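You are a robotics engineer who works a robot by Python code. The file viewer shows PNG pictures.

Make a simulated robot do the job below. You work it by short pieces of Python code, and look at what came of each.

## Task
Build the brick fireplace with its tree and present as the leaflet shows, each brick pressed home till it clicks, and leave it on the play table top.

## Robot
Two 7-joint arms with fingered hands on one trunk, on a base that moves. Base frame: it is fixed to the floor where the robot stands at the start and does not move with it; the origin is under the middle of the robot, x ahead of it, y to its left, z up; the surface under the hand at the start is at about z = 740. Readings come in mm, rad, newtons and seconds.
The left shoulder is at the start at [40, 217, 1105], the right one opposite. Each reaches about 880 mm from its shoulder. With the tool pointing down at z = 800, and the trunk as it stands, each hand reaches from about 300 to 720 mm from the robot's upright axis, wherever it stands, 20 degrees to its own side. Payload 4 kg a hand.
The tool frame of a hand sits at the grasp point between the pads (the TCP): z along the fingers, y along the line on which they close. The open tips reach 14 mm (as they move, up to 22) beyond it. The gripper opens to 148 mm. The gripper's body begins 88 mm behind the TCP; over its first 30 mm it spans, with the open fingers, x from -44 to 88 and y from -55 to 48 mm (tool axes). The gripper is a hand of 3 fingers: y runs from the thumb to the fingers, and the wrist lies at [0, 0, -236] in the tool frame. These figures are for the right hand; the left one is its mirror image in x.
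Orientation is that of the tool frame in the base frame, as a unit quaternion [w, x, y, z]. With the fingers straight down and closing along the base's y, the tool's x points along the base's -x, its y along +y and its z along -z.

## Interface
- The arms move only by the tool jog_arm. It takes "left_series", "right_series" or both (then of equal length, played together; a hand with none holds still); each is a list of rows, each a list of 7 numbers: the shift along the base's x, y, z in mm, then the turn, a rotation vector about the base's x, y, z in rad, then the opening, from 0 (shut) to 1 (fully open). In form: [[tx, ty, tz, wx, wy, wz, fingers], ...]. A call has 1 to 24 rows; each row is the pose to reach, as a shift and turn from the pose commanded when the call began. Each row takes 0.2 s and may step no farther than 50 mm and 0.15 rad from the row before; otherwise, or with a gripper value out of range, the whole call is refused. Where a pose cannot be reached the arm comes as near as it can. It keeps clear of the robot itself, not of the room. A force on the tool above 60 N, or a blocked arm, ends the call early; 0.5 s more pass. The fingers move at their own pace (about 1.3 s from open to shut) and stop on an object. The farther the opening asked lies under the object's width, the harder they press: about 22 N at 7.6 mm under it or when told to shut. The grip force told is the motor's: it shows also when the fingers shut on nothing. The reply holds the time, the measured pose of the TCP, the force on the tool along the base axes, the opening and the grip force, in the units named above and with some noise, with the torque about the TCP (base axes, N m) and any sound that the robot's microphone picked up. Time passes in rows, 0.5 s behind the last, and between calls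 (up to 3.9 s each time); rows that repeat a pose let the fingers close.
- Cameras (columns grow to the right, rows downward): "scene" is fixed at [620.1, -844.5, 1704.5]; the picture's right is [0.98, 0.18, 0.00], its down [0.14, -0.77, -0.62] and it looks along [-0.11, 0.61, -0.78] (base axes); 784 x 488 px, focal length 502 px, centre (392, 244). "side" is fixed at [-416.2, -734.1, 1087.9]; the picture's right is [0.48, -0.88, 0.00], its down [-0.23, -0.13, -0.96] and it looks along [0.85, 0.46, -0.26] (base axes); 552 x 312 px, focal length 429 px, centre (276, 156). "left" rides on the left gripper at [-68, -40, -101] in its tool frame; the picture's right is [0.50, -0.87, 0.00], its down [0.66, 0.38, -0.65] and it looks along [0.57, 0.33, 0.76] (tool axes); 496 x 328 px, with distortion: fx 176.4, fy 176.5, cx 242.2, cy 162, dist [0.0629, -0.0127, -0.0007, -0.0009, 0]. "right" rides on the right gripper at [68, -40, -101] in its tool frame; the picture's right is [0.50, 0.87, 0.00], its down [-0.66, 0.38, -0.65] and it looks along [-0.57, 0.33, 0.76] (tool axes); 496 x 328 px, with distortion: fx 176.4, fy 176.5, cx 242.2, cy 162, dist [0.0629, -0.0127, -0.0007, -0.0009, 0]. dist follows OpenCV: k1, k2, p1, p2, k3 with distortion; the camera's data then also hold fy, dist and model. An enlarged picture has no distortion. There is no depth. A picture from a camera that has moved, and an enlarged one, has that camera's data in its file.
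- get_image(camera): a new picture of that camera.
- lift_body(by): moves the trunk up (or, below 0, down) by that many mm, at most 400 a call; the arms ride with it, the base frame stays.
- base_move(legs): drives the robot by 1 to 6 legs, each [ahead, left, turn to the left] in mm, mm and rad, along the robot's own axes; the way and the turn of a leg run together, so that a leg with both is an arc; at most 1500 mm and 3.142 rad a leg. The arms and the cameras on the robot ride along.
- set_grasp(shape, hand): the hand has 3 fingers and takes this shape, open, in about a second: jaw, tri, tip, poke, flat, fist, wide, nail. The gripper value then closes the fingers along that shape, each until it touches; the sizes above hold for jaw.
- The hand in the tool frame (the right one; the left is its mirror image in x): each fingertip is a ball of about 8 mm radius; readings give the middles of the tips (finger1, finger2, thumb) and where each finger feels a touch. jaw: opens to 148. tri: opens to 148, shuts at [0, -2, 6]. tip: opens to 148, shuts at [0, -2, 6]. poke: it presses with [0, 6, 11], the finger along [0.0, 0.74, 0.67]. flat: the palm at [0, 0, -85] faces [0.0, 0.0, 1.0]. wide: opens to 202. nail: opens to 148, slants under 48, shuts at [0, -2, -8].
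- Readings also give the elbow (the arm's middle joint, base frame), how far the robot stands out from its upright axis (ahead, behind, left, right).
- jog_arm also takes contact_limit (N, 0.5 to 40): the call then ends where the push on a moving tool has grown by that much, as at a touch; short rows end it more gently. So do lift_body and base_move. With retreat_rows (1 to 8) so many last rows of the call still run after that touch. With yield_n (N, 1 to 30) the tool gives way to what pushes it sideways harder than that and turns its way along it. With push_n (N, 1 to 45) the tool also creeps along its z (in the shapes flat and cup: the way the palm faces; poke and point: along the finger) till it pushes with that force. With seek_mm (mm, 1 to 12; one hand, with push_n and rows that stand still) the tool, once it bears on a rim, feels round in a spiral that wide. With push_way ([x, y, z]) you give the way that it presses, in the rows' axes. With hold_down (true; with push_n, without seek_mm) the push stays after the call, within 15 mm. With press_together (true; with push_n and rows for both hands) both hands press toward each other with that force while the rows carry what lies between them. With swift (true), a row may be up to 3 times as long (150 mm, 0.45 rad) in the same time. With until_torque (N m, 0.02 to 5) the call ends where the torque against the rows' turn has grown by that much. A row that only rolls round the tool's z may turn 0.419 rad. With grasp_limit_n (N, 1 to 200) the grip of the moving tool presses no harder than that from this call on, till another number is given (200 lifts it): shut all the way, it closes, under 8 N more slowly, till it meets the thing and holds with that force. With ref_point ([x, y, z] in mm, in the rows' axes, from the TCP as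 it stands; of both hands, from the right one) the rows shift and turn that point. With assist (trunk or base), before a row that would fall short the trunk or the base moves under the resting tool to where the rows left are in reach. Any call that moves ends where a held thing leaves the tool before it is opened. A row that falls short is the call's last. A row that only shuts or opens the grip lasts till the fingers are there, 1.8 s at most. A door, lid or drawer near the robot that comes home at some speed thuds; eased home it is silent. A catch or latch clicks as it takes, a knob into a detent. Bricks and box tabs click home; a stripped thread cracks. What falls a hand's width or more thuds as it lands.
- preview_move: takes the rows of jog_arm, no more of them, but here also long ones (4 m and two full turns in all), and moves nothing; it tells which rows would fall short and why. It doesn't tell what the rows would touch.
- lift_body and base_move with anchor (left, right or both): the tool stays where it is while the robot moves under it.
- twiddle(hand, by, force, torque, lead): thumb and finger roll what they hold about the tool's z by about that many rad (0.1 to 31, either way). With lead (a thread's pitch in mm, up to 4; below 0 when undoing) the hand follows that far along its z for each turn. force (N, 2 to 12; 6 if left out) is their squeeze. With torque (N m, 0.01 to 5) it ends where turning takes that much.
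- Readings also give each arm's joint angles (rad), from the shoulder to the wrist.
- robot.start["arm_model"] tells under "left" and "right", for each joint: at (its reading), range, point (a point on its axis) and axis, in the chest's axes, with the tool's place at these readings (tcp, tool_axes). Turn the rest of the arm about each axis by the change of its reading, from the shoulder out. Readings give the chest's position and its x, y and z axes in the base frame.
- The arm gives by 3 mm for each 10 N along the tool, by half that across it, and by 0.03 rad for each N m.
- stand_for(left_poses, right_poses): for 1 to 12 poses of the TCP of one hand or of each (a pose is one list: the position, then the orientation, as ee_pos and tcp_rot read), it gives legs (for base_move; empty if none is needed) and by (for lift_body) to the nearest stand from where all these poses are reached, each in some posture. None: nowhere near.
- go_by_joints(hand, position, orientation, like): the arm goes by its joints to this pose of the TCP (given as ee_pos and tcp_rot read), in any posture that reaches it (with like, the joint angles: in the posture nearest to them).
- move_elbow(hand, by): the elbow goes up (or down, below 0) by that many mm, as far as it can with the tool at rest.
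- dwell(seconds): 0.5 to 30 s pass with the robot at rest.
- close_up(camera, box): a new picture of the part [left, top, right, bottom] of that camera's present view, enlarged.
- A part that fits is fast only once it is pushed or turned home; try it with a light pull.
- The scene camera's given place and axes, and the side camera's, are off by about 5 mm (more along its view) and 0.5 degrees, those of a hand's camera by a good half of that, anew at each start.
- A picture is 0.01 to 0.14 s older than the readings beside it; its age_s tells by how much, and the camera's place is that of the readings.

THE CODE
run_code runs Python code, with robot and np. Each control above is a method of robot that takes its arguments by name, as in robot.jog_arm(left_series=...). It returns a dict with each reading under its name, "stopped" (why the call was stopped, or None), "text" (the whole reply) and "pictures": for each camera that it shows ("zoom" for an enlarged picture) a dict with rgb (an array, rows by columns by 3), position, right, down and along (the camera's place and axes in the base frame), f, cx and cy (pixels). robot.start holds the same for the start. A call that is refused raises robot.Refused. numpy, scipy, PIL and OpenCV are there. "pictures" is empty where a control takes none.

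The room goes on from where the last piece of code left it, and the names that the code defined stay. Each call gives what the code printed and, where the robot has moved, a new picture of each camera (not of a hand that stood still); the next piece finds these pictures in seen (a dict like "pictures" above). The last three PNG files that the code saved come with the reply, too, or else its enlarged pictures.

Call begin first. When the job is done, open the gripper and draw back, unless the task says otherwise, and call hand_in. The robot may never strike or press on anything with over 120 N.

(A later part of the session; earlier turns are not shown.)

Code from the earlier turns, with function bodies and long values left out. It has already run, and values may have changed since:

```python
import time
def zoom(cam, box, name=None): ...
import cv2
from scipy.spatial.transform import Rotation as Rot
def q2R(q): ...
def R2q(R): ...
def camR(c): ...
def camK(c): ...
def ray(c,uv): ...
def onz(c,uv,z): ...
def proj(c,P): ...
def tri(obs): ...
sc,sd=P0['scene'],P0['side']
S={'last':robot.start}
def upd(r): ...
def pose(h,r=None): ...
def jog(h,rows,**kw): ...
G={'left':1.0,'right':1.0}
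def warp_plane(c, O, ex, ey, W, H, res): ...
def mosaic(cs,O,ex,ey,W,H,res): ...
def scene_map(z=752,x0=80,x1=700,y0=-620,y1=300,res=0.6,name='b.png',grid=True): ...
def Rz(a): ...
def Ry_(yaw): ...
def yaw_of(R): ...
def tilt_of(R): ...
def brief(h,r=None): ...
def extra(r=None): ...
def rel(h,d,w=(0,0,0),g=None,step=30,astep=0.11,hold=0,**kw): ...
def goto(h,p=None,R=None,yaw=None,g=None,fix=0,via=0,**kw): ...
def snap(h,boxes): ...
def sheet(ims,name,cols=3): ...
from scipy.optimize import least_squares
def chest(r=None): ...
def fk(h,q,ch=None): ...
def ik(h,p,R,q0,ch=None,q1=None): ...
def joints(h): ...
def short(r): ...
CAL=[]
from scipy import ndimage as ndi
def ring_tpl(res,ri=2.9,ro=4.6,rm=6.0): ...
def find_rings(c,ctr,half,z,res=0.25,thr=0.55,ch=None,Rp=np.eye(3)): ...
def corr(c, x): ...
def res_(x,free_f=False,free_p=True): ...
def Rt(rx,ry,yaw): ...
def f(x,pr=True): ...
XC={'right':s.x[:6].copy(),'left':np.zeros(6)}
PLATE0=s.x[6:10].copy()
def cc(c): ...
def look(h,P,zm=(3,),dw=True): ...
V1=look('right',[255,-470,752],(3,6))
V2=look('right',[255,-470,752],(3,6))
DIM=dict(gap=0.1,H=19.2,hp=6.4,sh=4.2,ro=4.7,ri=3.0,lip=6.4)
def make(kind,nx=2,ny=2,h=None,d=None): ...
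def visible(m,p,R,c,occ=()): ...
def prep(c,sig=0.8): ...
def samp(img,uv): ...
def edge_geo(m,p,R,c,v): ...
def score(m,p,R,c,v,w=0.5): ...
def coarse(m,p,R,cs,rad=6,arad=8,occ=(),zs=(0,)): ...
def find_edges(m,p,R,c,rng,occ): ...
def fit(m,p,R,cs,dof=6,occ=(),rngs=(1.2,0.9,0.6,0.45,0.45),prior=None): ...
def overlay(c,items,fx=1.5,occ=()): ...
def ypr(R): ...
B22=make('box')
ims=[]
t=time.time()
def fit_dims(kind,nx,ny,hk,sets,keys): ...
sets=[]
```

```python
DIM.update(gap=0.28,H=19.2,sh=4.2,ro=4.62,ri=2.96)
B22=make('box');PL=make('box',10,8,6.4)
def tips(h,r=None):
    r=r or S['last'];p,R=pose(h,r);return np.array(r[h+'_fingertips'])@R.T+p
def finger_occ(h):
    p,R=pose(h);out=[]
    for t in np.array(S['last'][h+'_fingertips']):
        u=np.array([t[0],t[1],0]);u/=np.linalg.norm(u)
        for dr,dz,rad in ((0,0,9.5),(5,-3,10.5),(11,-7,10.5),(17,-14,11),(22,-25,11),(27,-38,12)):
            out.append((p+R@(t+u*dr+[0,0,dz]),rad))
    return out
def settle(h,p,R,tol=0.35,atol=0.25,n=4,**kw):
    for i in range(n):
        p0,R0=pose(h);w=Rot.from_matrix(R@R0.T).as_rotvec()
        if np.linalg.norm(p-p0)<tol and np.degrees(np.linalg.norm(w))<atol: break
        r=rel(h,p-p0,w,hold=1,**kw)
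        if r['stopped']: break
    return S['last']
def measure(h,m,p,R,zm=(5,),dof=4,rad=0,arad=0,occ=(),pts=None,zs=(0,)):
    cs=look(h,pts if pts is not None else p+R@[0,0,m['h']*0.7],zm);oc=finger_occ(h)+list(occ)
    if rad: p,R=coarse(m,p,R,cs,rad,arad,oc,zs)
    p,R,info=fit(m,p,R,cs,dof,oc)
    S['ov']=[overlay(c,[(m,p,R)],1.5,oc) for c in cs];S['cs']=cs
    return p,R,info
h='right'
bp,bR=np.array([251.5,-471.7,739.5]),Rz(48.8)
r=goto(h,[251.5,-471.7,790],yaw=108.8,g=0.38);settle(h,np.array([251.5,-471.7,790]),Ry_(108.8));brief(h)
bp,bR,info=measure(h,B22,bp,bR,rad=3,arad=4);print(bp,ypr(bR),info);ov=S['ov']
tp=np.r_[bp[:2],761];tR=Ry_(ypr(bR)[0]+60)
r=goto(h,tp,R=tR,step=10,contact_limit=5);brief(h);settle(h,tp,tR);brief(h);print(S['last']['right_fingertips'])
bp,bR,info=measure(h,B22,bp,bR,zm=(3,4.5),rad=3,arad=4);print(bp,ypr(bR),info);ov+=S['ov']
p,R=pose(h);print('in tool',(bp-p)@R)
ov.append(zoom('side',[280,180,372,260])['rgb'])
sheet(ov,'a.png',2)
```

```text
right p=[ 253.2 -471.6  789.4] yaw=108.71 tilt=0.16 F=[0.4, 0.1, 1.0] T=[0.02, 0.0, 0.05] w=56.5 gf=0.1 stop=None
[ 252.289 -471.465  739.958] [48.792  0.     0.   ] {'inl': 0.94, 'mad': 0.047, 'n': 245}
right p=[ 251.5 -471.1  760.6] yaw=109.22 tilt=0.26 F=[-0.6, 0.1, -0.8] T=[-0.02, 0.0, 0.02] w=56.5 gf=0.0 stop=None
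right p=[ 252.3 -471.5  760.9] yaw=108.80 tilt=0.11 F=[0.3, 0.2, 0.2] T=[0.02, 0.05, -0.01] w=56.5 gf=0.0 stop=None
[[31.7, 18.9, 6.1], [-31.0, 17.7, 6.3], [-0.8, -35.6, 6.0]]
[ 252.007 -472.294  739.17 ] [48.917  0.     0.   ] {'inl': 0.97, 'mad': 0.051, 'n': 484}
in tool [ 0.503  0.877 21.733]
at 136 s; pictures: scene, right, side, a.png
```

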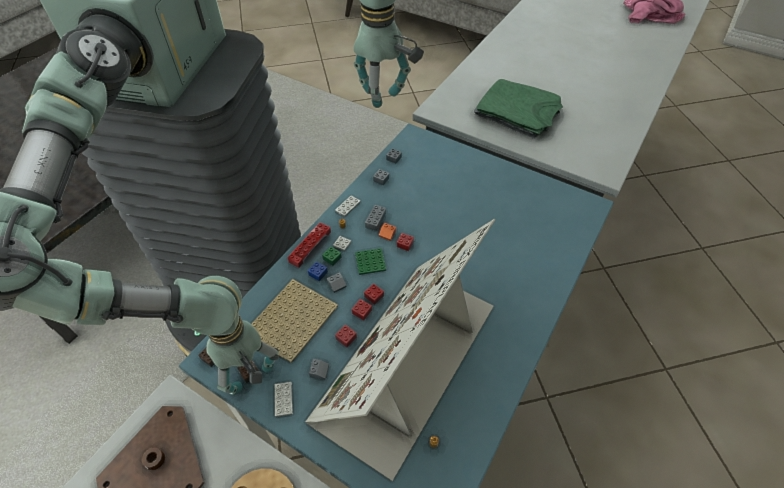

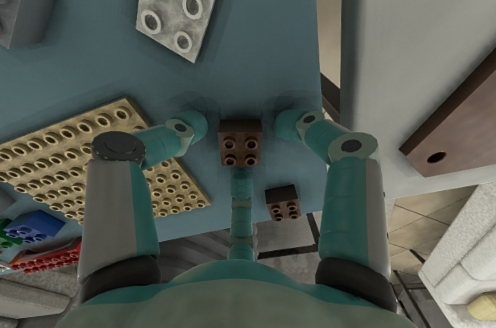

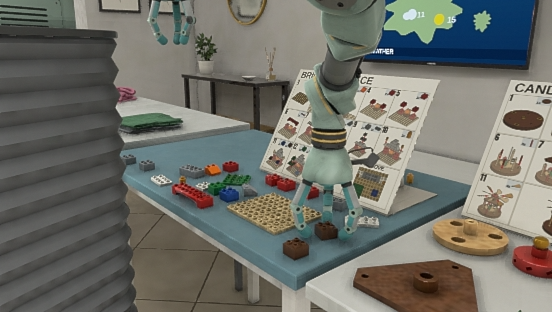

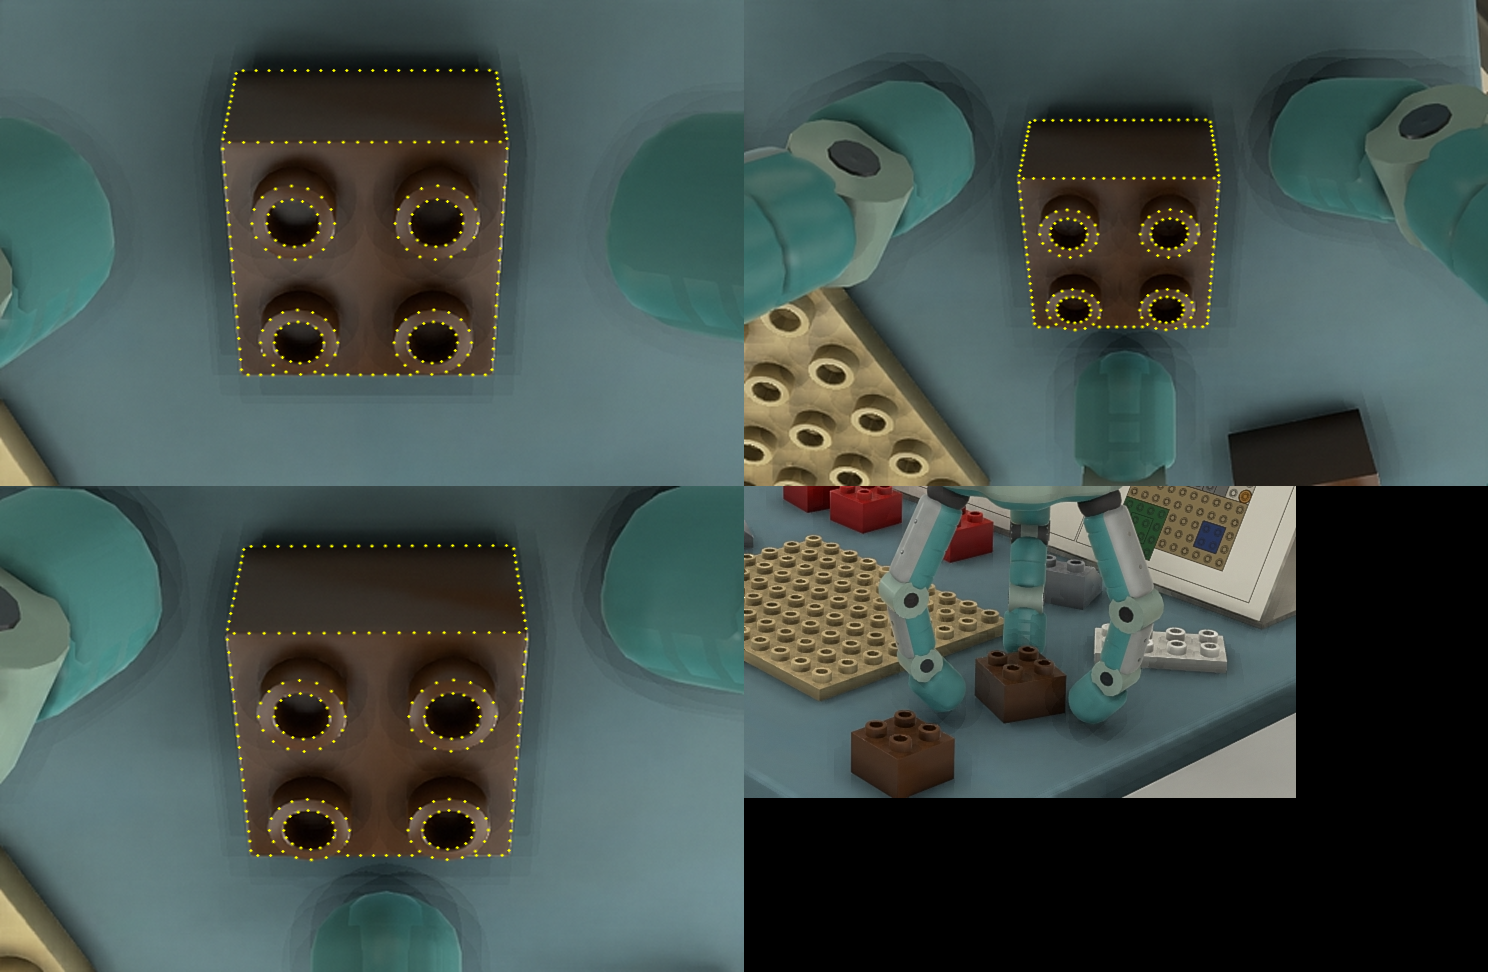

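```python
FD={1:np.array([.866,.5,0]),2:np.array([-.866,.5,0]),0:np.array([0,-1.,0])}
tR=Ry_(ypr(bR)[0]+60);tp=bp+[0,0,20.5]+tR@FD[2]*1.0
settle(h,tp,tR);brief(h)
def tipr(h):
    t=np.array(S['last'][h+'_fingertips']);print('  tips r',np.hypot(t[:,0],t[:,1]),'az',np.degrees(np.arctan2(t[:,1],t[:,0])),'z',t[:,2])
G[h]=0
r=jog(h,[[0,0,0,0,0,0,0]]*3,grasp_limit_n=6);brief(h);extra();tipr(h)
r=upd(robot.dwell(seconds=1));brief(h);extra();tipr(h)
bp,bR,info=measure(h,B22,bp,bR,zm=(4.5,),dof=6,rad=3,arad=8);print(bp,ypr(bR),info);ov=S['ov']
p,R=pose(h);print('in tool',(bp-p)@R)
r=jog(h,[[0,0,0,0,0,0,0]]*3,grasp_limit_n=200);brief(h);extra();tipr(h)
bp,bR,info=measure(h,B22,bp,bR,zm=(4.5,),dof=6,rad=3,arad=8);print(bp,ypr(bR),info);ov+=S['ov'];brief(h);tipr(h)
p,R=pose(h);print('in tool',(bp-p)@R)
sheet(ov,'a.png',2)
```

```text
right p=[ 252.4 -471.2  760.1] yaw=108.71 tilt=0.47 F=[1.5, -0.1, 1.1] T=[-0.02, 0.03, 0.05] w=56.5 gf=0.0 stop=None
right p=[ 252.3 -471.1  760.1] yaw=108.71 tilt=0.47 F=[-0.4, -0.8, 0.9] T=[0.02, 0.01, -0.05] w=30.8 gf=4.3 stop=None | right_touch: [[17.6, 6.9, 8.6], [-9.6, 5.4, 4.9], [1.2, -21.3, 5.2]]
   > left_mean force: [0.02, 0.01, 0.14]
   > right_mean force: [-0.24, -0.09, 0.33]
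   > right_touch: [[17.6, 6.9, 8.6], [-9.6, 5.4, 4.9], [1.2, -21.3, 5.2]]
  tips r [20.82  17.716 23.003] az [ 31.247 149.092 -89.004] z [5.6 4.2 4.4]
right p=[ 252.4 -471.1  760.2] yaw=108.71 tilt=0.47 F=[0.5, 0.3, -0.4] T=[0.0, 0.01, -0.01] w=30.4 gf=4.6 stop=None | right_touch: [[17.5, 6.4, 8.3], [-9.1, 4.6, 5.7], [2.0, -21.6, 4.6]]
   > left_mean force: [0.03, 0.25, 0.01]
   > right_mean force: [-0.33, -0.2, 0.24]
   > right_touch: [[17.5, 6.4, 8.3], [-9.1, 4.6, 5.7], [2.0, -21.6, 4.6]]
  tips r [20.82  16.808 23.003] az [ 31.247 149.621 -89.004] z [5.6 5.1 4.4]
[ 256.597 -473.022  740.399] [50.492  1.207 -3.008] {'inl': 0.98, 'mad': 0.055, 'n': 212}
in tool [ 3.291 -3.253 19.798]
right p=[ 252.3 -471.2  760.5] yaw=108.71 tilt=0.34 F=[-0.8, -1.2, 1.9] T=[-0.01, -0.01, -0.01] w=30.7 gf=15.5 stop=None | right_touch: [[17.5, 6.1, 10.6], [-8.0, 4.3, 3.9], [1.5, -20.3, 6.3]]
   > left_mean force: [-0.13, 0.09, 0.14]
   > right_mean force: [-0.18, -0.39, 0.53]
   > right_touch: [[17.5, 6.1, 10.6], [-8.0, 4.3, 3.9], [1.5, -20.3, 6.3]]
  tips r [20.99  14.089 22.406] az [ 28.763 154.344 -88.721] z [5.2 3.7 3.8]
[ 257.082 -473.162  741.553] [51.272  1.57  -5.969] {'inl': 0.98, 'mad': 0.053, 'n': 210}
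right p=[ 252.4 -471.2  760.6] yaw=108.71 tilt=0.34 F=[-1.1, -0.7, 1.0] T=[0.0, 0.0, 0.01] w=30.7 gf=15.6 stop=None | right_touch: [[18.0, 6.0, 10.2], [-7.9, 4.2, 3.9], [2.2, -20.4, 6.1]]
  tips r [20.99  14.089 22.406] az [ 28.763 154.344 -88.721] z [5.2 3.7 3.8]
in tool [ 3.427 -3.713 19.054]
at 143 s; pictures: scene, right, side, a.png
```

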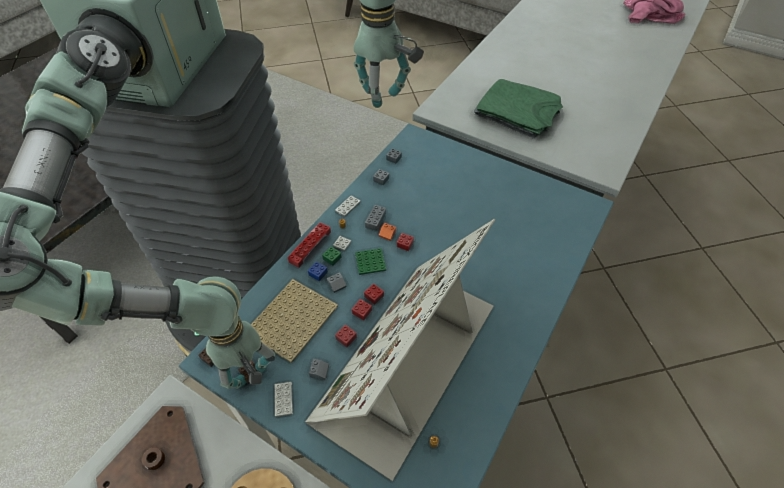

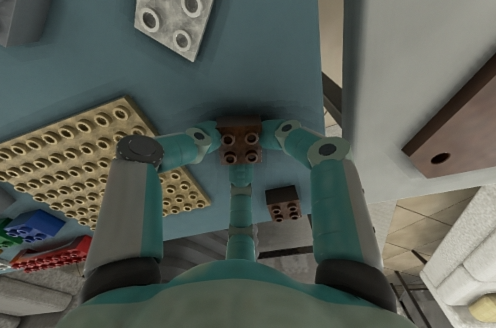

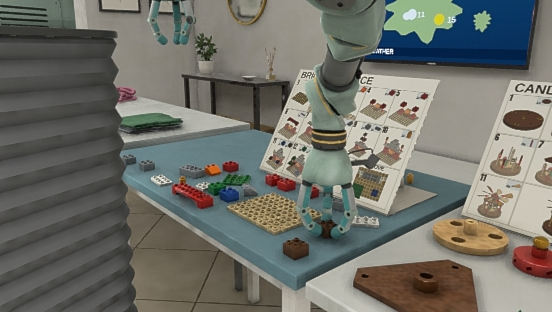

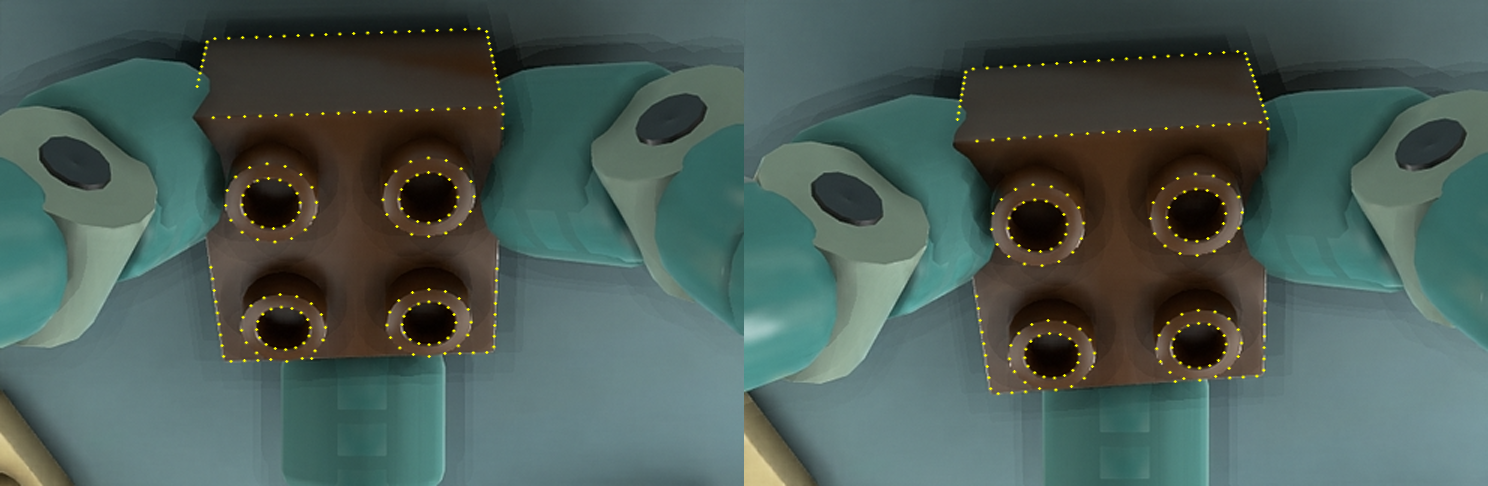

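```python
HELD={}
def set_held(h,m,p,R):
    tp,tR=pose(h);HELD[h]=dict(m=m,p=(p-tp)@tR,R=tR.T@R)
def held_world(h):
    tp,tR=pose(h);H=HELD[h];return tp+tR@H['p'],tR@H['R']
def meas_held(h,zm=(4.5,),rad=0,arad=0,pts=None,zs=(0,)):
    upd(robot.dwell(seconds=0.5))
    H=HELD[h];p,R=held_world(h);m=H['m']
    cs=look(h,p+R@[0,0,m['h']*0.7] if pts is None else np.array(pts)@R.T+p,zm,dw=False);oc=finger_occ(h)
    if rad: p,R=coarse(m,p,R,cs,rad,arad,oc,zs)
    p,R,info=fit(m,p,R,cs,6,oc,rngs=(1.6,1.2,0.9,0.6,0.45,0.45))
    S['ov']=[overlay(c,[(m,p,R)],1.5,oc) for c in cs];S['cs']=cs
    set_held(h,m,p,R);N=HELD[h]
    print('held in tool',N['p'],'moved',N['p']-H['p'],'turned',np.degrees(Rot.from_matrix(N['R']@H['R'].T).as_rotvec()),'world',p,ypr(R),info)
    return p,R
set_held(h,B22,bp,bR)
r=rel(h,[0,0,40],step=8);brief(h);tipr(h)
meas_held(h);ov=S['ov']
r=upd(robot.dwell(seconds=3));meas_held(h);ov+=S['ov'];brief(h);tipr(h)
p,R=pose(h);u,v=proj(sd,p)[0];ov.append(zoom('side',[u-46,v-30,u+46,v+22])['rgb'])
sheet(ov,'a.png',2)
```

```text
right p=[ 250.7 -470.3  799.6] yaw=108.71 tilt=0.47 F=[0.4, -0.1, 0.5] T=[-0.04, -0.03, 0.01] w=29.7 gf=15.0 stop=None | right_touch: [[17.8, 6.5, 11.3], [-8.5, 4.4, 4.1], [2.5, -20.6, 5.5]]
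  tips r [20.99  14.089 21.806] az [ 28.763 154.344 -88.686] z [5.2 3.7 4.7]
held in tool [ 3.874 -2.51  17.689] moved [ 0.447  1.202 -1.365] turned [-0.378 -0.347 -0.157] world [ 254.574 -473.128  781.601] [51.412  2.079 -6.328] {'inl': 0.97, 'mad': 0.037, 'n': 215}
held in tool [ 3.916 -2.723 17.999] moved [ 0.043 -0.213  0.31 ] turned [ 0.757  1.26  -0.021] world [ 254.69  -473.098  781.292] [51.467  0.964 -5.383] {'inl': 0.98, 'mad': 0.036, 'n': 212}
right p=[ 250.8 -470.4  799.3] yaw=108.71 tilt=0.47 F=[-0.3, 0.2, -0.8] T=[-0.02, 0.05, 0.0] w=28.9 gf=16.0 stop=None | right_touch: [[18.4, 5.8, 12.6], [-8.6, 3.5, 5.8], [2.1, -20.5, 5.5]]
  tips r [20.99  14.089 21.806] az [ 28.763 154.344 -88.686] z [5.2 3.7 4.7]
at 149 s; pictures: scene, right, side, a.png
```

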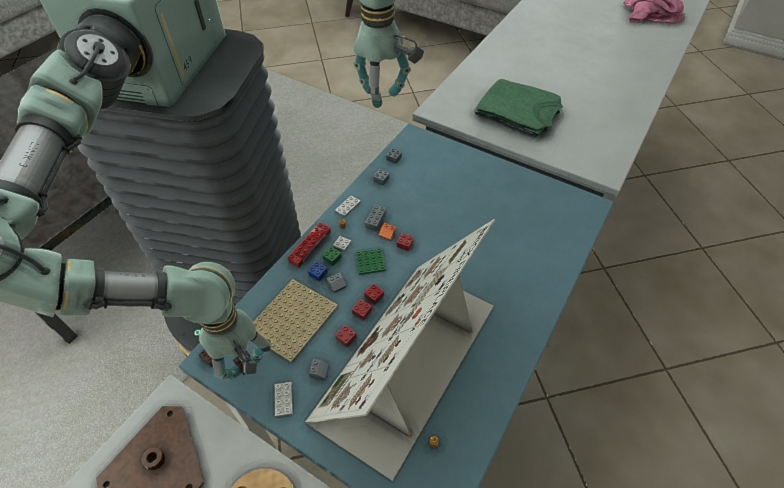

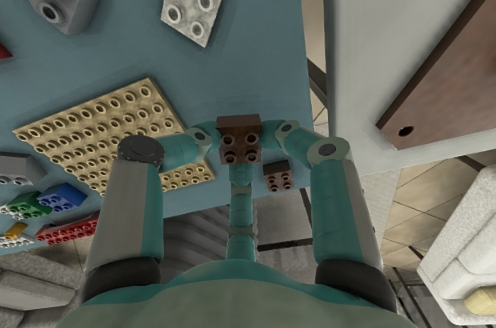

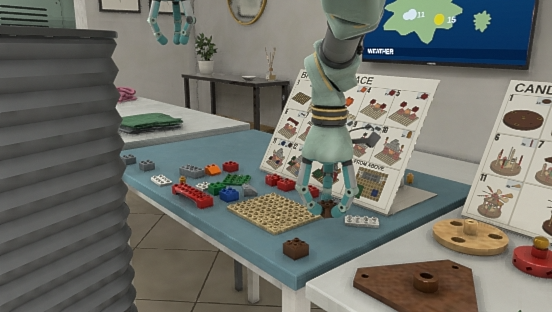

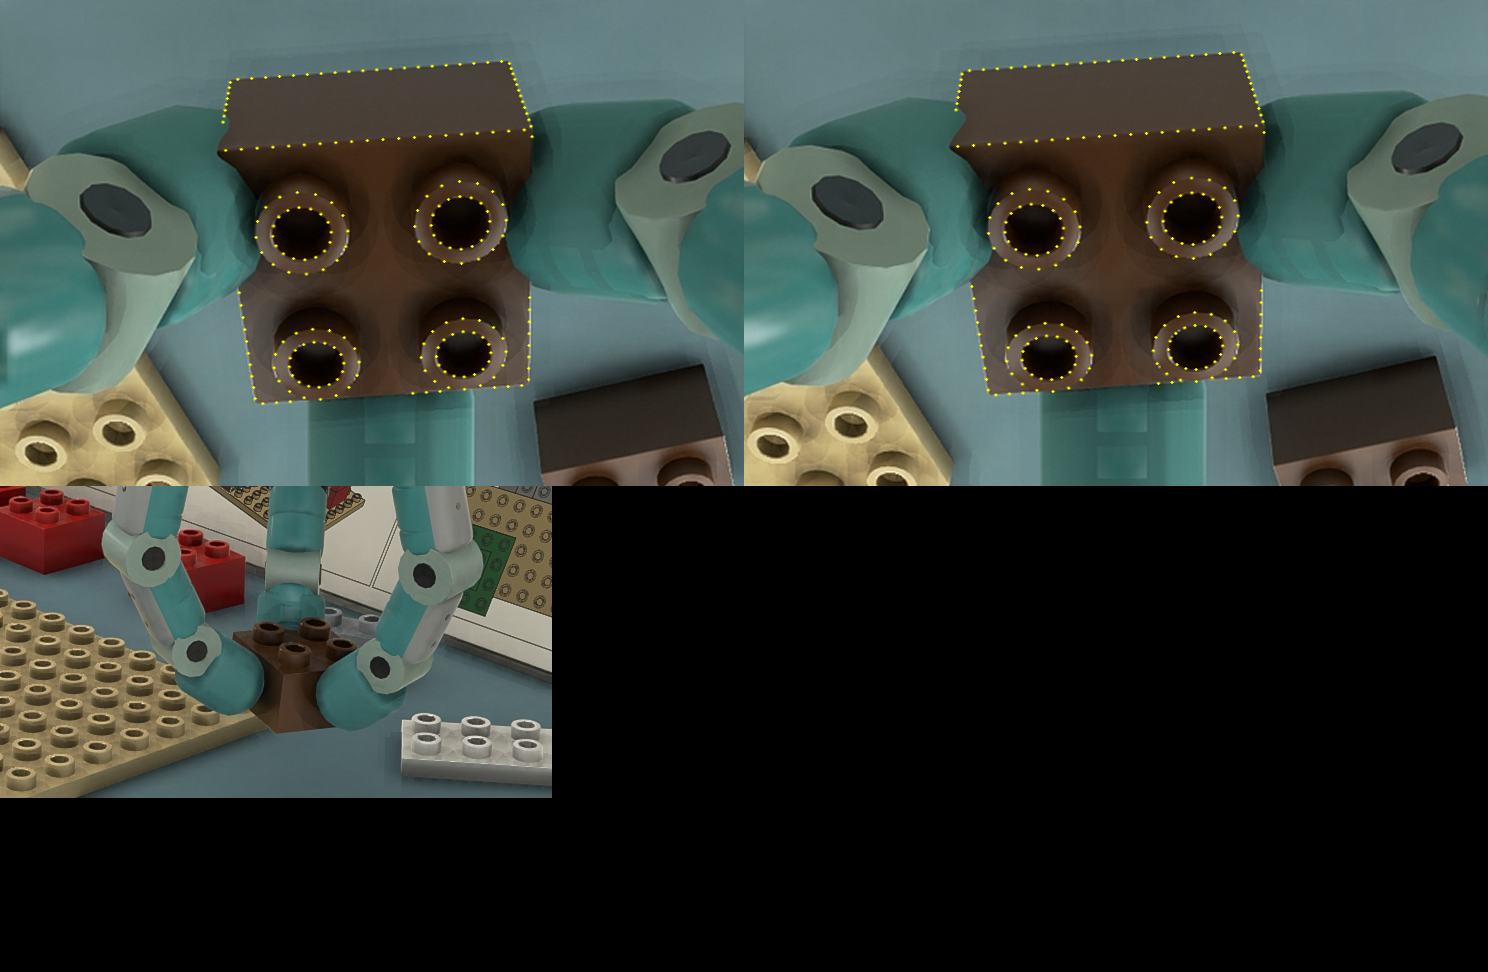

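```python
PLT=dict(p=PLATE0[:3]-[0,0,10.6],R=Rz(PLATE0[3]))
BUILT=[]   # (model, p in plate frame, R in plate frame, name)
def w_of(pl,Rl): return PLT['p']+PLT['R']@np.array(pl,float),PLT['R']@Rl
def box_of(m,p,R,mg=0.0,top=None): return (p,R,np.array([-m['a']-mg,-m['b']-mg,0.]),np.array([m['a']+mg,m['b']+mg,m['h']+(m['d']['sh'] if top is None else top)]))
def tool_for(h,p,R):
    H=HELD[h];tR=R@H['R'].T;return p-tR@H['p'],tR
def meas_plate(h,pts,zm=(3.5,),dof=4,cs=None,rad=0):
    if cs is None: cs=look(h,[w_of(q,np.eye(3))[0] for q in pts],zm)
    oc=finger_occ(h)+[box_of(m,*w_of(pl,Rl),0.5) for m,pl,Rl,_ in BUILT]
    if h in HELD: oc.append(box_of(HELD[h]['m'],*held_world(h),1))
    p,R=PLT['p'],PLT['R']
    if rad: p,R=coarse(PL,p,R,cs,rad,0,oc)
    p,R,info=fit(PL,p,R,cs,dof,oc,rngs=(1.2,0.9,0.6,0.45))
    print('plate',p,ypr(R),'moved',p-PLT['p'],info);PLT.update(p=p,R=R)
    S['ov']=[overlay(c,[(PL,p,R)],1.5,oc) for c in cs]
TGT=(np.array([0,32,6.4]),Rz(90))
print(ypr(w_of(*TGT)[1]))
p,R=w_of(*TGT);tp,tR=tool_for(h,p+[0,0,40],R);print(tp,yaw_of(tR),tilt_of(tR))
r=goto(h,tp,R=tR,step=20);brief(h);joints(h);extra()
tp,tR=tool_for(h,p+[0,0,14],R);r=goto(h,tp,R=tR,step=10);brief(h)
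meas_held(h);ov=S['ov']
meas_plate(h,[[36,32,10],[0,-10,10]],rad=3);ov+=S['ov']
p,R=held_world(h);print('held in plate',(p-PLT['p'])@PLT['R'],ypr(PLT['R'].T@R))
sheet(ov,'a.png',2)
```

```text
[-21.92   0.     0.  ]
[ 331.787 -344.964  804.09 ] 35.33725918971714 5.081511942228992
right p=[ 331.1 -345.4  805.5] yaw=35.09 tilt=5.79 F=[0.1, 0.0, -0.1] T=[-0.01, 0.03, -0.03] w=28.9 gf=15.8 stop=None | right_touch: [[17.4, 5.8, 12.8], [-9.0, 4.5, 4.6], [2.2, -21.1, 7.8]]
  q [0.97, 1.096, -1.374, 1.915, -2.443, 1.712, 1.264] elbow [132.6, -510.3, 1121.6] chest [-48.6, 13.1, 1224.7]
   > right_touch: [[17.4, 5.8, 12.8], [-9.0, 4.5, 4.6], [2.2, -21.1, 7.8]]
right p=[ 330.9 -344.9  777.4] yaw=35.78 tilt=4.98 F=[0.2, 0.6, 0.1] T=[-0.02, 0.0, 0.01] w=29.0 gf=15.6 stop=None | right_touch: [[18.5, 5.6, 12.8], [-9.0, 4.0, 4.9], [1.8, -20.9, 8.0]]
held in tool [ 4.633 -3.755 18.269] moved [ 0.717 -1.031  0.27 ] turned [ 0.765 -0.11   0.456] world [ 328.415 -351.599  759.783] [-21.853  -0.76    0.726] {'inl': 0.61, 'mad': 0.127, 'n': 176}
plate [ 299.48  -339.657  740.23 ] [-111.911    0.       0.   ] moved [ 0.373 -1.372  0.147] {'inl': 0.97, 'mad': 0.043, 'n': 1156}
held in plate [ 0.151 31.357 19.653] [90.058 -0.39  -0.976]
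at 154 s; pictures: scene, right, side, a.png
```

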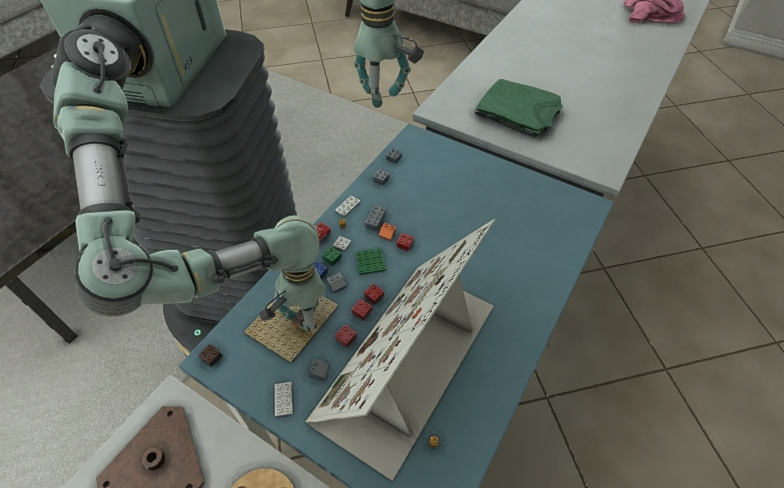

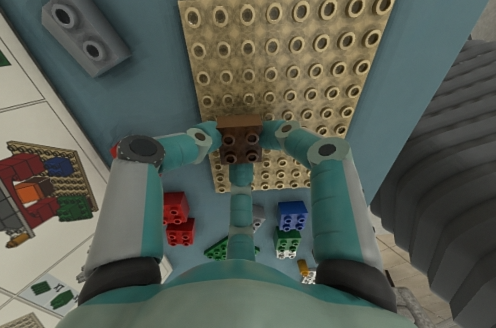

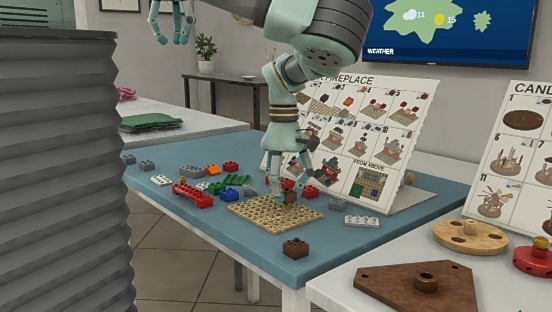

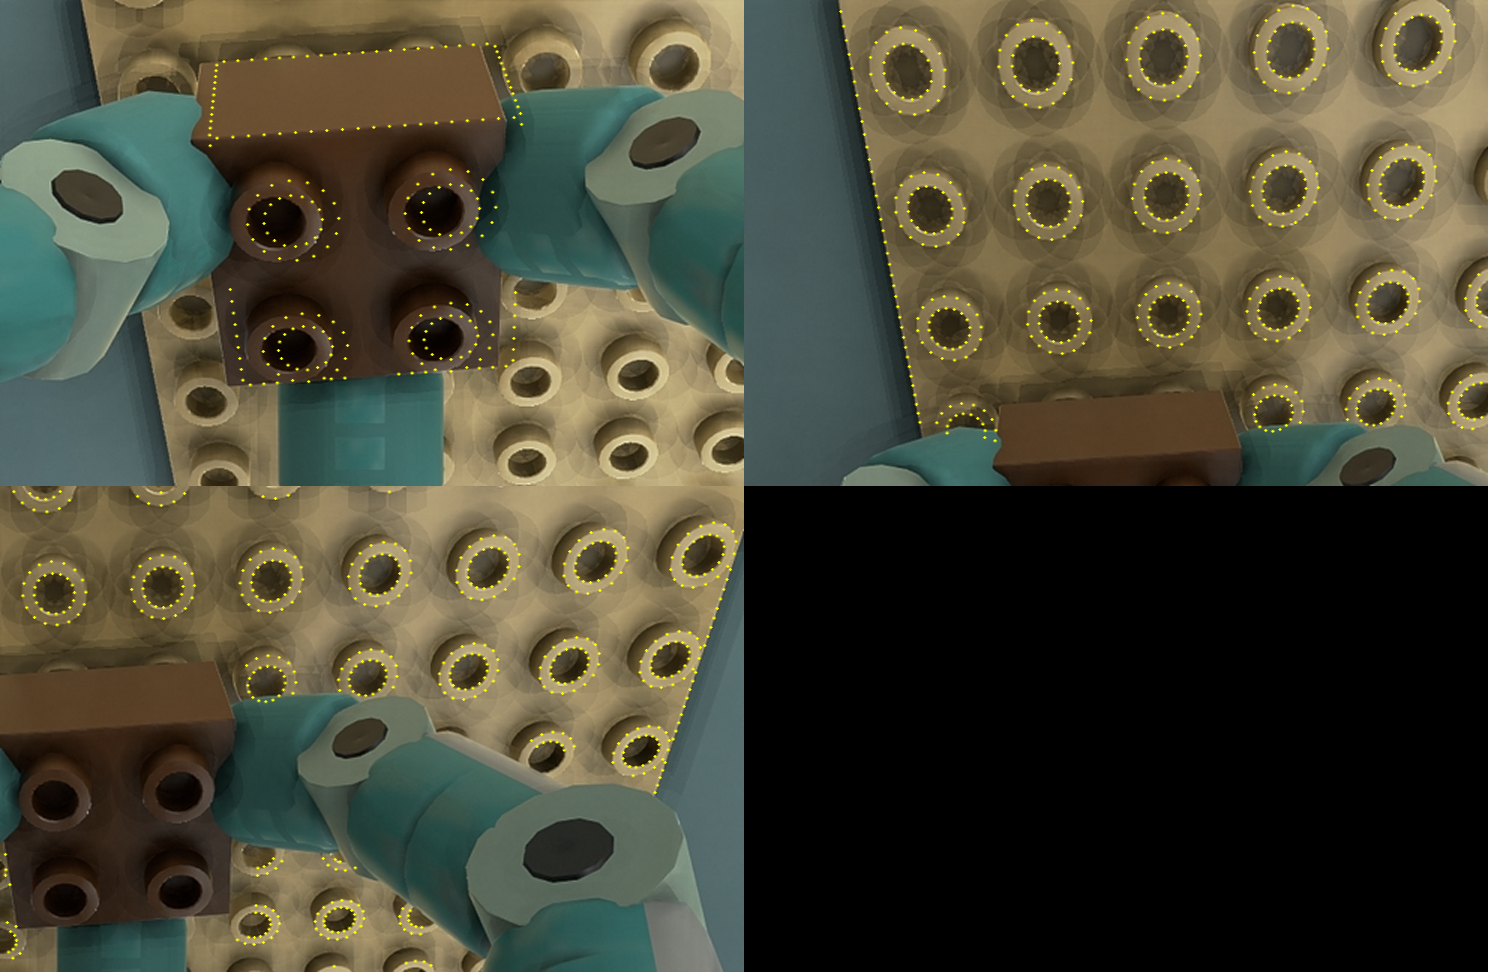

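```python
rs=np.random.default_rng(0)
def rfit(m,p,R,cs,dof,oc,rad=3,arad=4,zs=(0,),good=0.86,tries=8):
    rn=(1.4,1.0,0.7,0.45,0.45)
    best=fit(m,p,R,cs,dof,oc,rn)
    if best[2]['inl']>=max(good,0.9): return best
    p1,R1=coarse(m,p,R,cs,rad,arad,oc,zs);b=fit(m,p1,R1,cs,dof,oc,rn)
    if b[2]['inl']>best[2]['inl']: best=b
    for i in range(tries):
        if best[2]['inl']>=good: break
        pc=best[0]+best[1]@[0,0,m['h']]
        R2=(Rot.from_rotvec(rs.normal(0,0.05,3)*[dof==6,dof==6,0.6]).as_matrix())@best[1]
        p2=pc-R2@[0,0,m['h']]+rs.normal(0,1.2,3)*[1,1,dof in (4,6)]
        p2,R2=coarse(m,p2,R2,cs,3,0,oc)
        b=fit(m,p2,R2,cs,dof,oc,rn)
        if b[2]['inl']>best[2]['inl']: best=b
    return best
def meas_held(h,zm=(4.5,),pts=None,dw=True,quiet=False,**kw):
    if dw: upd(robot.dwell(seconds=0.5))
    H=HELD[h];p,R=held_world(h);m=H['m']
    pts=pts if pts is not None else m.get('pts');zm=m.get('zm',zm)
    cs=look(h,p+R@[0,0,m['h']*0.7] if pts is None else np.array(pts)@R.T+p,zm,dw=False);oc=finger_occ(h)
    p,R,info=rfit(m,p,R,cs,6,oc,**kw)
    S['ov']=[overlay(c,[(m,p,R)],1.5,oc) for c in cs];S['cs']=cs;S['info']=info
    set_held(h,m,p,R);N=HELD[h]
    if not quiet: print('held in tool',N['p'],'moved',N['p']-H['p'],'turned',np.degrees(Rot.from_matrix(N['R']@H['R'].T).as_rotvec()),'world',p,ypr(R),info)
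    return p,R
def meas_plate(h,pts,zm=(3.5,),dof=4,cs=None,quiet=False,dw=True,**kw):
    if cs is None: cs=look(h,[w_of(q,np.eye(3))[0] for q in pts],zm,dw=dw)
    oc=finger_occ(h)+[box_of(m,*w_of(pl,Rl),0.5) for m,pl,Rl,_ in BUILT]
    if h in HELD: oc.append(box_of(HELD[h]['m'],*held_world(h),1))
    p,R,info=rfit(PL,PLT['p'],PLT['R'],cs,dof,oc,arad=0,tries=2,**kw)
    if not quiet: print('plate',p,ypr(R),'moved',p-PLT['p'],info)
    PLT.update(p=p,R=R);S['pinfo']=info
    S['ov']=[overlay(c,[(PL,p,R)],1.5,oc) for c in cs]
def err(h,T):
    p,R=held_world(h);e=(p-PLT['p'])@PLT['R']-T[0];a=np.degrees(Rot.from_matrix(PLT['R'].T@R@T[1].T).as_rotvec())
    return e,a
def both(h,T,pts,zm=(3.5,)):
    meas_held(h,quiet=True);ov=S['ov'];meas_plate(h,pts,zm,quiet=True,dw=False);S['ov']=ov+S['ov'];e,a=err(h,T)
    print('err',e,'ang',a,'inl',S['info']['inl'],S['pinfo']['inl'],'| plate',PLT['p'],round(ypr(PLT['R'])[0],2),'| in tool',HELD[h]['p']);return e,a
def align(h,T,dz,pts,n=4,tol=0.3,atol=0.7,zm=(3.5,)):
    for i in range(n+1):
        e,a=both(h,T,pts,zm)
        if S['info']['inl']<0.6 or S['pinfo']['inl']<0.6: print('POOR FIT');return False
        if np.hypot(e[0],e[1])<tol and abs(e[2]-dz)<1.5 and np.abs(a).max()<atol: return True
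        if i==n: return False
        p,R=w_of(*T);tp,tR=tool_for(h,p+[0,0,dz],R)
        r=goto(h,tp,R=tR,step=6,hold=1)
        if r['stopped']: return False
        settle(h,tp,tR,tol=0.3,n=2)
ok=align(h,TGT,7,[[36,20,10]]);print(ok);brief(h)
sheet(S['ov'],'a.png',2)
```

```text
err [ 0.344  1.126 13.855] ang [ 0.716 -0.529 -0.201] inl 0.99 0.97 | plate [ 299.47  -339.669  740.103] -111.91 | in tool [ 3.908 -5.353 17.721]
err [0.281 0.688 5.657] ang [-0.102  0.016  0.377] inl 0.96 0.97 | plate [ 299.018 -339.18   739.973] -111.98 | in tool [ 4.389 -4.617 18.003]
err [-0.425 -0.734  6.43 ] ang [-0.109 -0.13   0.394] inl 0.95 0.98 | plate [ 299.109 -337.821  739.805] -111.84 | in tool [ 3.955 -3.324 18.119]
err [0.273 0.209 6.702] ang [-0.021 -0.202 -0.172] inl 0.97 0.95 | plate [ 298.623 -337.838  739.04 ] -111.75 | in tool [ 4.241 -3.844 19.313]
err [-2.401  0.878  6.046] ang [-0.157 -0.179 -0.118] inl 0.97 0.98 | plate [ 298.858 -337.74   740.079] -111.91 | in tool [ 3.06  -3.422 17.815]
False
right p=[ 332.2 -342.7  770.1] yaw=35.93 tilt=5.05 F=[-0.3, 0.3, 0.0] T=[0.0, -0.02, 0.01] w=29.5 gf=15.1 stop=None | right_touch: [[18.3, 6.3, 11.7], [-9.5, 4.1, 5.8], [1.5, -22.0, 6.8]]
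at 163 s; pictures: scene, right, side, a.png
```

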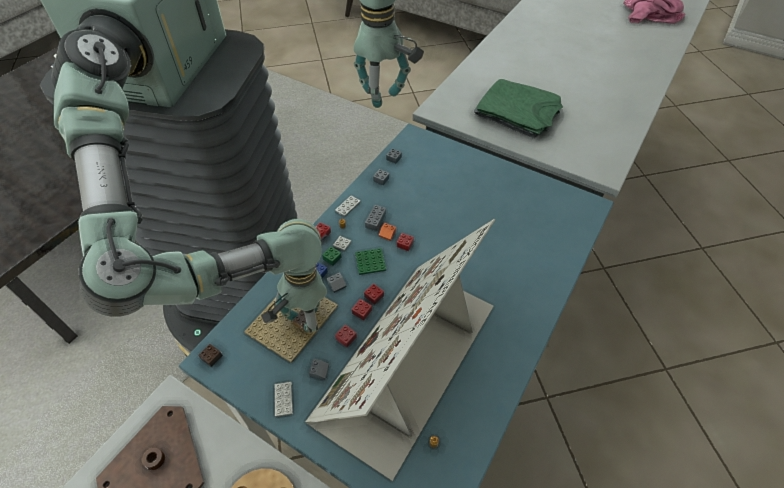

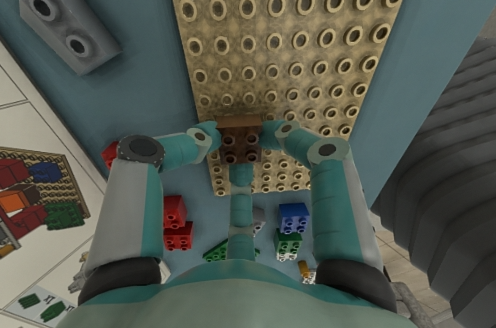

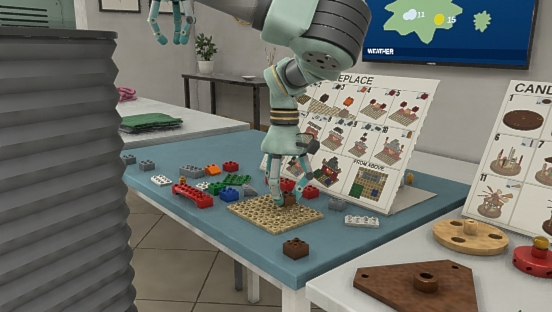

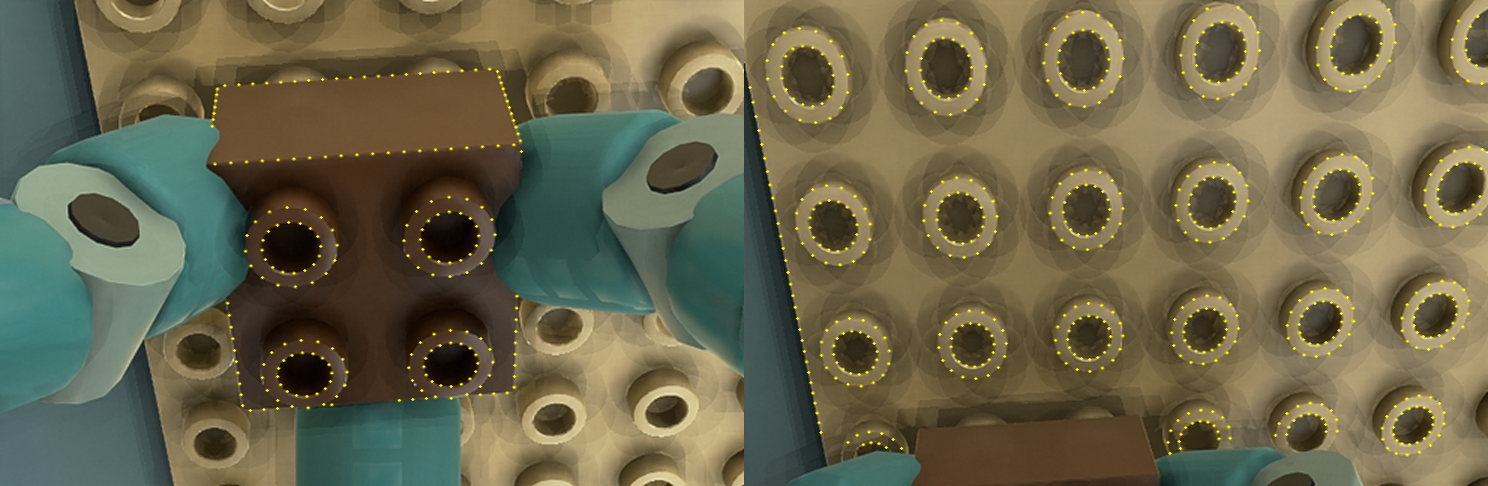

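```python
for i in range(6):
    e,a=both(h,TGT,[[36,20,10]]);c=S['cs'][0]
    print('    t',S['last']['time_s'],'tcp',c['tcp'],'cam in tool',(c['position']-c['tcp'])@c['Rt'],'brick in cam',(held_world(h)[0]-c['position'])@camR(c).T,S['last']['right_grip_force'],S['last']['right_fingertips'])
```

```text
err [-2.345  0.823  5.931] ang [-0.242 -0.174 -0.135] inl 0.98 0.97 | plate [ 298.888 -337.725  740.091] -111.9 | in tool [ 3.099 -3.408 17.822]
    t 163.6 tcp [ 332.2 -342.7  770. ] cam in tool [  70.905  -38.604 -105.211] brick in cam [ -2.609 -23.034 142.955] 15.7 [[18.4, 10.1, 5.2], [-14.0, 6.5, 5.2], [-0.1, -21.9, 4.7]]
err [-2.339  0.859  5.981] ang [-0.17  -0.18  -0.157] inl 0.96 0.97 | plate [ 298.877 -337.726  740.08 ] -111.9 | in tool [ 3.097 -3.434 17.782]
    t 164.1 tcp [ 332.2 -342.7  770. ] cam in tool [  70.905  -38.605 -105.211] brick in cam [ -2.636 -23.025 142.916] 15.7 [[18.4, 10.1, 5.2], [-14.0, 6.5, 5.2], [-0.1, -21.9, 4.7]]
err [-2.346  0.86   5.946] ang [-0.32  -0.209 -0.115] inl 0.96 0.97 | plate [ 298.933 -337.708  740.073] -111.9 | in tool [ 3.03  -3.45  17.819]
    t 164.6 tcp [ 332.2 -342.7  770. ] cam in tool [  70.824  -38.663 -105.219] brick in cam [ -2.592 -23.047 142.956] 15.4 [[18.4, 10.1, 5.2], [-14.0, 6.5, 5.2], [-0.1, -21.9, 4.7]]
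err [-2.365  0.847  5.927] ang [-0.314 -0.184 -0.092] inl 0.98 0.97 | plate [ 298.851 -337.719  740.076] -111.9 | in tool [ 3.095 -3.392 17.842]
    t 165.1 tcp [ 332.2 -342.7  770. ] cam in tool [  70.905  -38.604 -105.211] brick in cam [ -2.598 -23.038 142.977] 15.4 [[18.4, 10.1, 5.2], [-14.0, 6.5, 5.2], [-0.1, -21.9, 4.7]]
err [-2.34   0.874  5.994] ang [-0.155 -0.186 -0.158] inl 0.97 0.97 | plate [ 298.865 -337.728  740.066] -111.9 | in tool [ 3.101 -3.441 17.784]
    t 165.6 tcp [ 332.2 -342.7  770. ] cam in tool [  70.905  -38.605 -105.211] brick in cam [ -2.64  -23.027 142.913] 14.8 [[18.4, 10.1, 5.2], [-14.0, 6.5, 5.2], [-0.1, -21.9, 4.7]]
err [-2.326  0.87   6.012] ang [-0.213 -0.183 -0.136] inl 0.97 0.97 | plate [ 298.867 -337.721  740.059] -111.9 | in tool [ 3.109 -3.44  17.772]
    t 166.1 tcp [ 332.2 -342.7  770. ] cam in tool [  70.905  -38.605 -105.211] brick in cam [ -2.636 -23.024 142.901] 15.5 [[18.4, 10.1, 5.2], [-14.0, 6.5, 5.2], [-0.1, -21.9, 4.7]]
at 166 s; pictures: scene, side, 319_zoom.png, 322_zoom.png, 324_zoom.png
```

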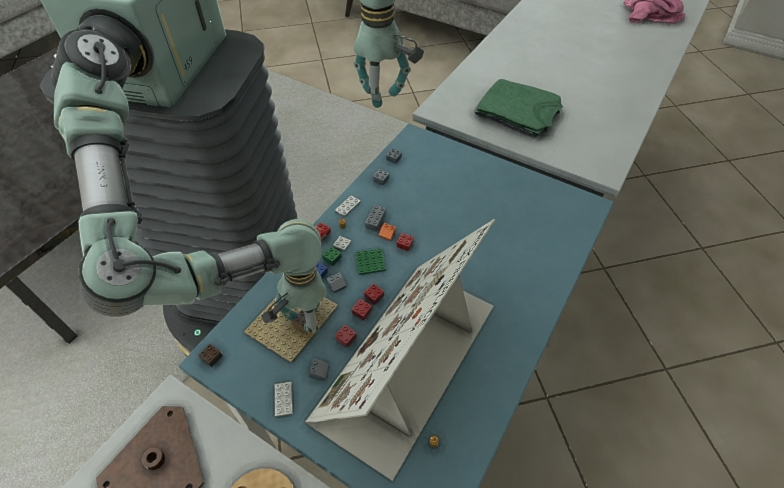

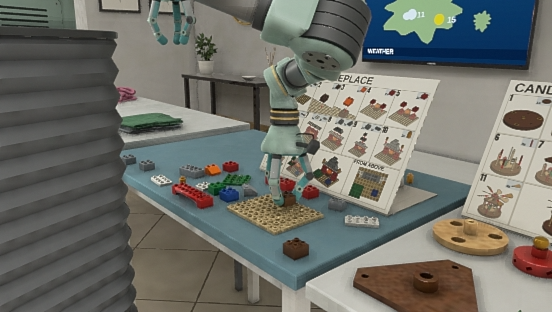

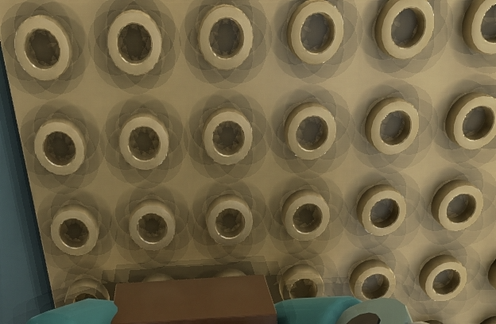

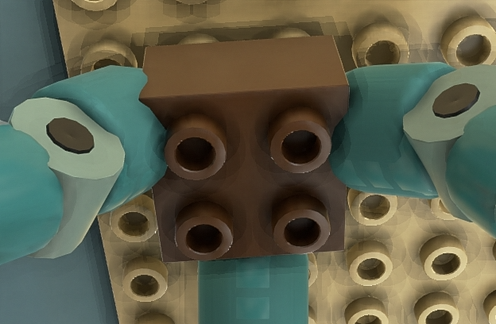

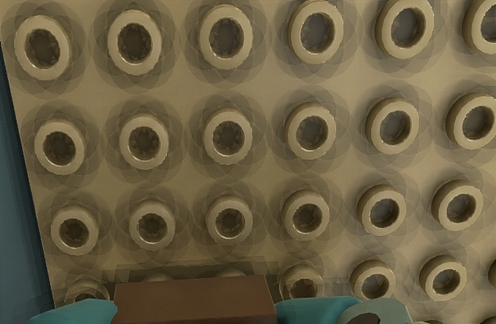

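```python
mp=np.array([(v[0]['position']-v[0]['tcp'])@v[0]['Rt'] for v in CAL]);print(mp.mean(0),mp.std(0))
mr=Rot.from_matrix([camR(v[0])@v[0]['Rt'] for v in CAL]);print(mr.mean().as_matrix(),np.degrees((mr*mr.mean().inv()).as_rotvec()).std(0))
MOUNT={'right':(np.array([68.4,-39.5,-101.]),mr.mean().as_matrix())}
EST={}
def upd(r):
    S['last']=r;EST.clear();return r
def pose(h,r=None):
    if r is None and h in EST: return EST[h]
    r=r or S['last']
    return np.array(r[h+'_ee_pos'],float), q2R(r[h+'_tcp_rot'])
def look(h,P,zm=(3,),dw=True):
    if dw: upd(robot.dwell(seconds=0.5))
    c0=dict(robot.get_image(camera=h)['pictures'][h]);c0['hand']=h
    if h not in EST:
        R=camR(c0).T@MOUNT[h][1];EST[h]=(c0['position']-R@MOUNT[h][0],R)
    p,R=EST[h]
    def fixc(c):
        c=dict(c);c['position']=p+R@MOUNT[h][0];c['right'],c['down'],c['along']=MOUNT[h][1]@R.T
        c=corr(c,XC[h]);c.pop('hand',None);c['tcp']=p;c['Rt']=R;return c
    c0=fixc(c0);S['full']=c0
    if callable(P): P=P()
    P=np.array(P,float).reshape(-1,3);out=[]
    for Pi in P:
        u,v=proj(c0,Pi)[0]
        for k in zm:
            w,hh=496/k,328/k
            l=float(np.clip(u-w/2,0,496-w));t=float(np.clip(v-hh/2,0,328-hh))
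            out.append(fixc(zoom(h,[l,t,l+w,t+hh])))
    return out
def meas_held(h,zm=(4.5,),pts=None,dw=True,quiet=False,**kw):
    H=HELD[h];m=H['m'];pts=pts if pts is not None else m.get('pts',[[0,0,m['h']*0.7]]);zm=m.get('zm',zm)
    cs=look(h,lambda:np.array(pts)@held_world(h)[1].T+held_world(h)[0],zm,dw=dw);oc=finger_occ(h);p,R=held_world(h)
    p,R,info=rfit(m,p,R,cs,6,oc,**kw)
    S['ov']=[overlay(c,[(m,p,R)],1.5,oc) for c in cs];S['cs']=cs;S['info']=info
    set_held(h,m,p,R);N=HELD[h]
    if not quiet: print('held in tool',N['p'],'moved',N['p']-H['p'],'turned',np.degrees(Rot.from_matrix(N['R']@H['R'].T).as_rotvec()),'world',p,ypr(R),info)
    return p,R
def align(h,T,dz,pts,n=4,tol=0.3,atol=0.7,zm=(3.5,),gain=1.0):
    for i in range(n+1):
        e,a=both(h,T,pts,zm)
        if S['info']['inl']<0.6 or S['pinfo']['inl']<0.6: print('POOR FIT');return False
        if np.hypot(e[0],e[1])<tol and abs(e[2]-dz)<1.5 and np.abs(a).max()<atol: return True
        if i==n: return False
        p,R=w_of(*T);tp,tR=tool_for(h,p+[0,0,dz],R)
        if np.abs(a).max()<atol*0.7:
            tR=pose(h)[1];tp=p+[0,0,dz]-tR@HELD[h]['p']
        r=goto(h,tp,R=tR,step=6,hold=1)
        if r['stopped']: return False
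ok=align(h,TGT,7,[[36,20,10]]);print(ok);brief(h)
sheet(S['ov'],'a.png',2)
```

```text
[  68.55   -39.634 -101.669] [0.663 0.836 0.862]
[[ 0.5    0.866  0.   ]
 [-0.655  0.378 -0.654]
 [-0.567  0.327  0.757]] [0.067 0.07  0.091]
err [-2.353  0.868  5.971] ang [-0.233 -0.164 -0.16 ] inl 0.98 0.97 | plate [ 298.862 -337.726  740.066] -111.9 | in tool [ 3.374 -4.021 19.014]
err [0.298 0.697 7.254] ang [-0.303 -0.029 -0.122] inl 0.98 0.97 | plate [ 299.247 -337.657  739.621] -111.91 | in tool [ 3.336 -3.967 19.033]
err [-0.237 -0.34   6.361] ang [-0.377 -0.163 -0.083] inl 0.97 0.96 | plate [ 297.966 -338.003  739.919] -111.87 | in tool [ 3.324 -3.948 19.088]
err [-0.279  0.123  6.645] ang [-0.374 -0.186 -0.113] inl 0.96 0.96 | plate [ 297.936 -337.975  739.906] -111.86 | in tool [ 3.312 -3.945 19.113]
err [ 0.058 -0.179  7.006] ang [-0.326 -0.138 -0.102] inl 0.98 0.97 | plate [ 299.06  -338.905  740.008] -111.91 | in tool [ 3.312 -3.96  19.095]
True
right p=[ 330.8 -343.9  771.9] yaw=35.93 tilt=5.05 F=[-0.6, 0.3, -0.2] T=[-0.03, 0.0, 0.0] w=29.5 gf=15.2 stop=None | right_touch: [[18.1, 6.5, 11.6], [-9.3, 4.1, 4.6], [2.6, -20.5, 7.8]]
at 171 s; pictures: scene, side, a.png
```

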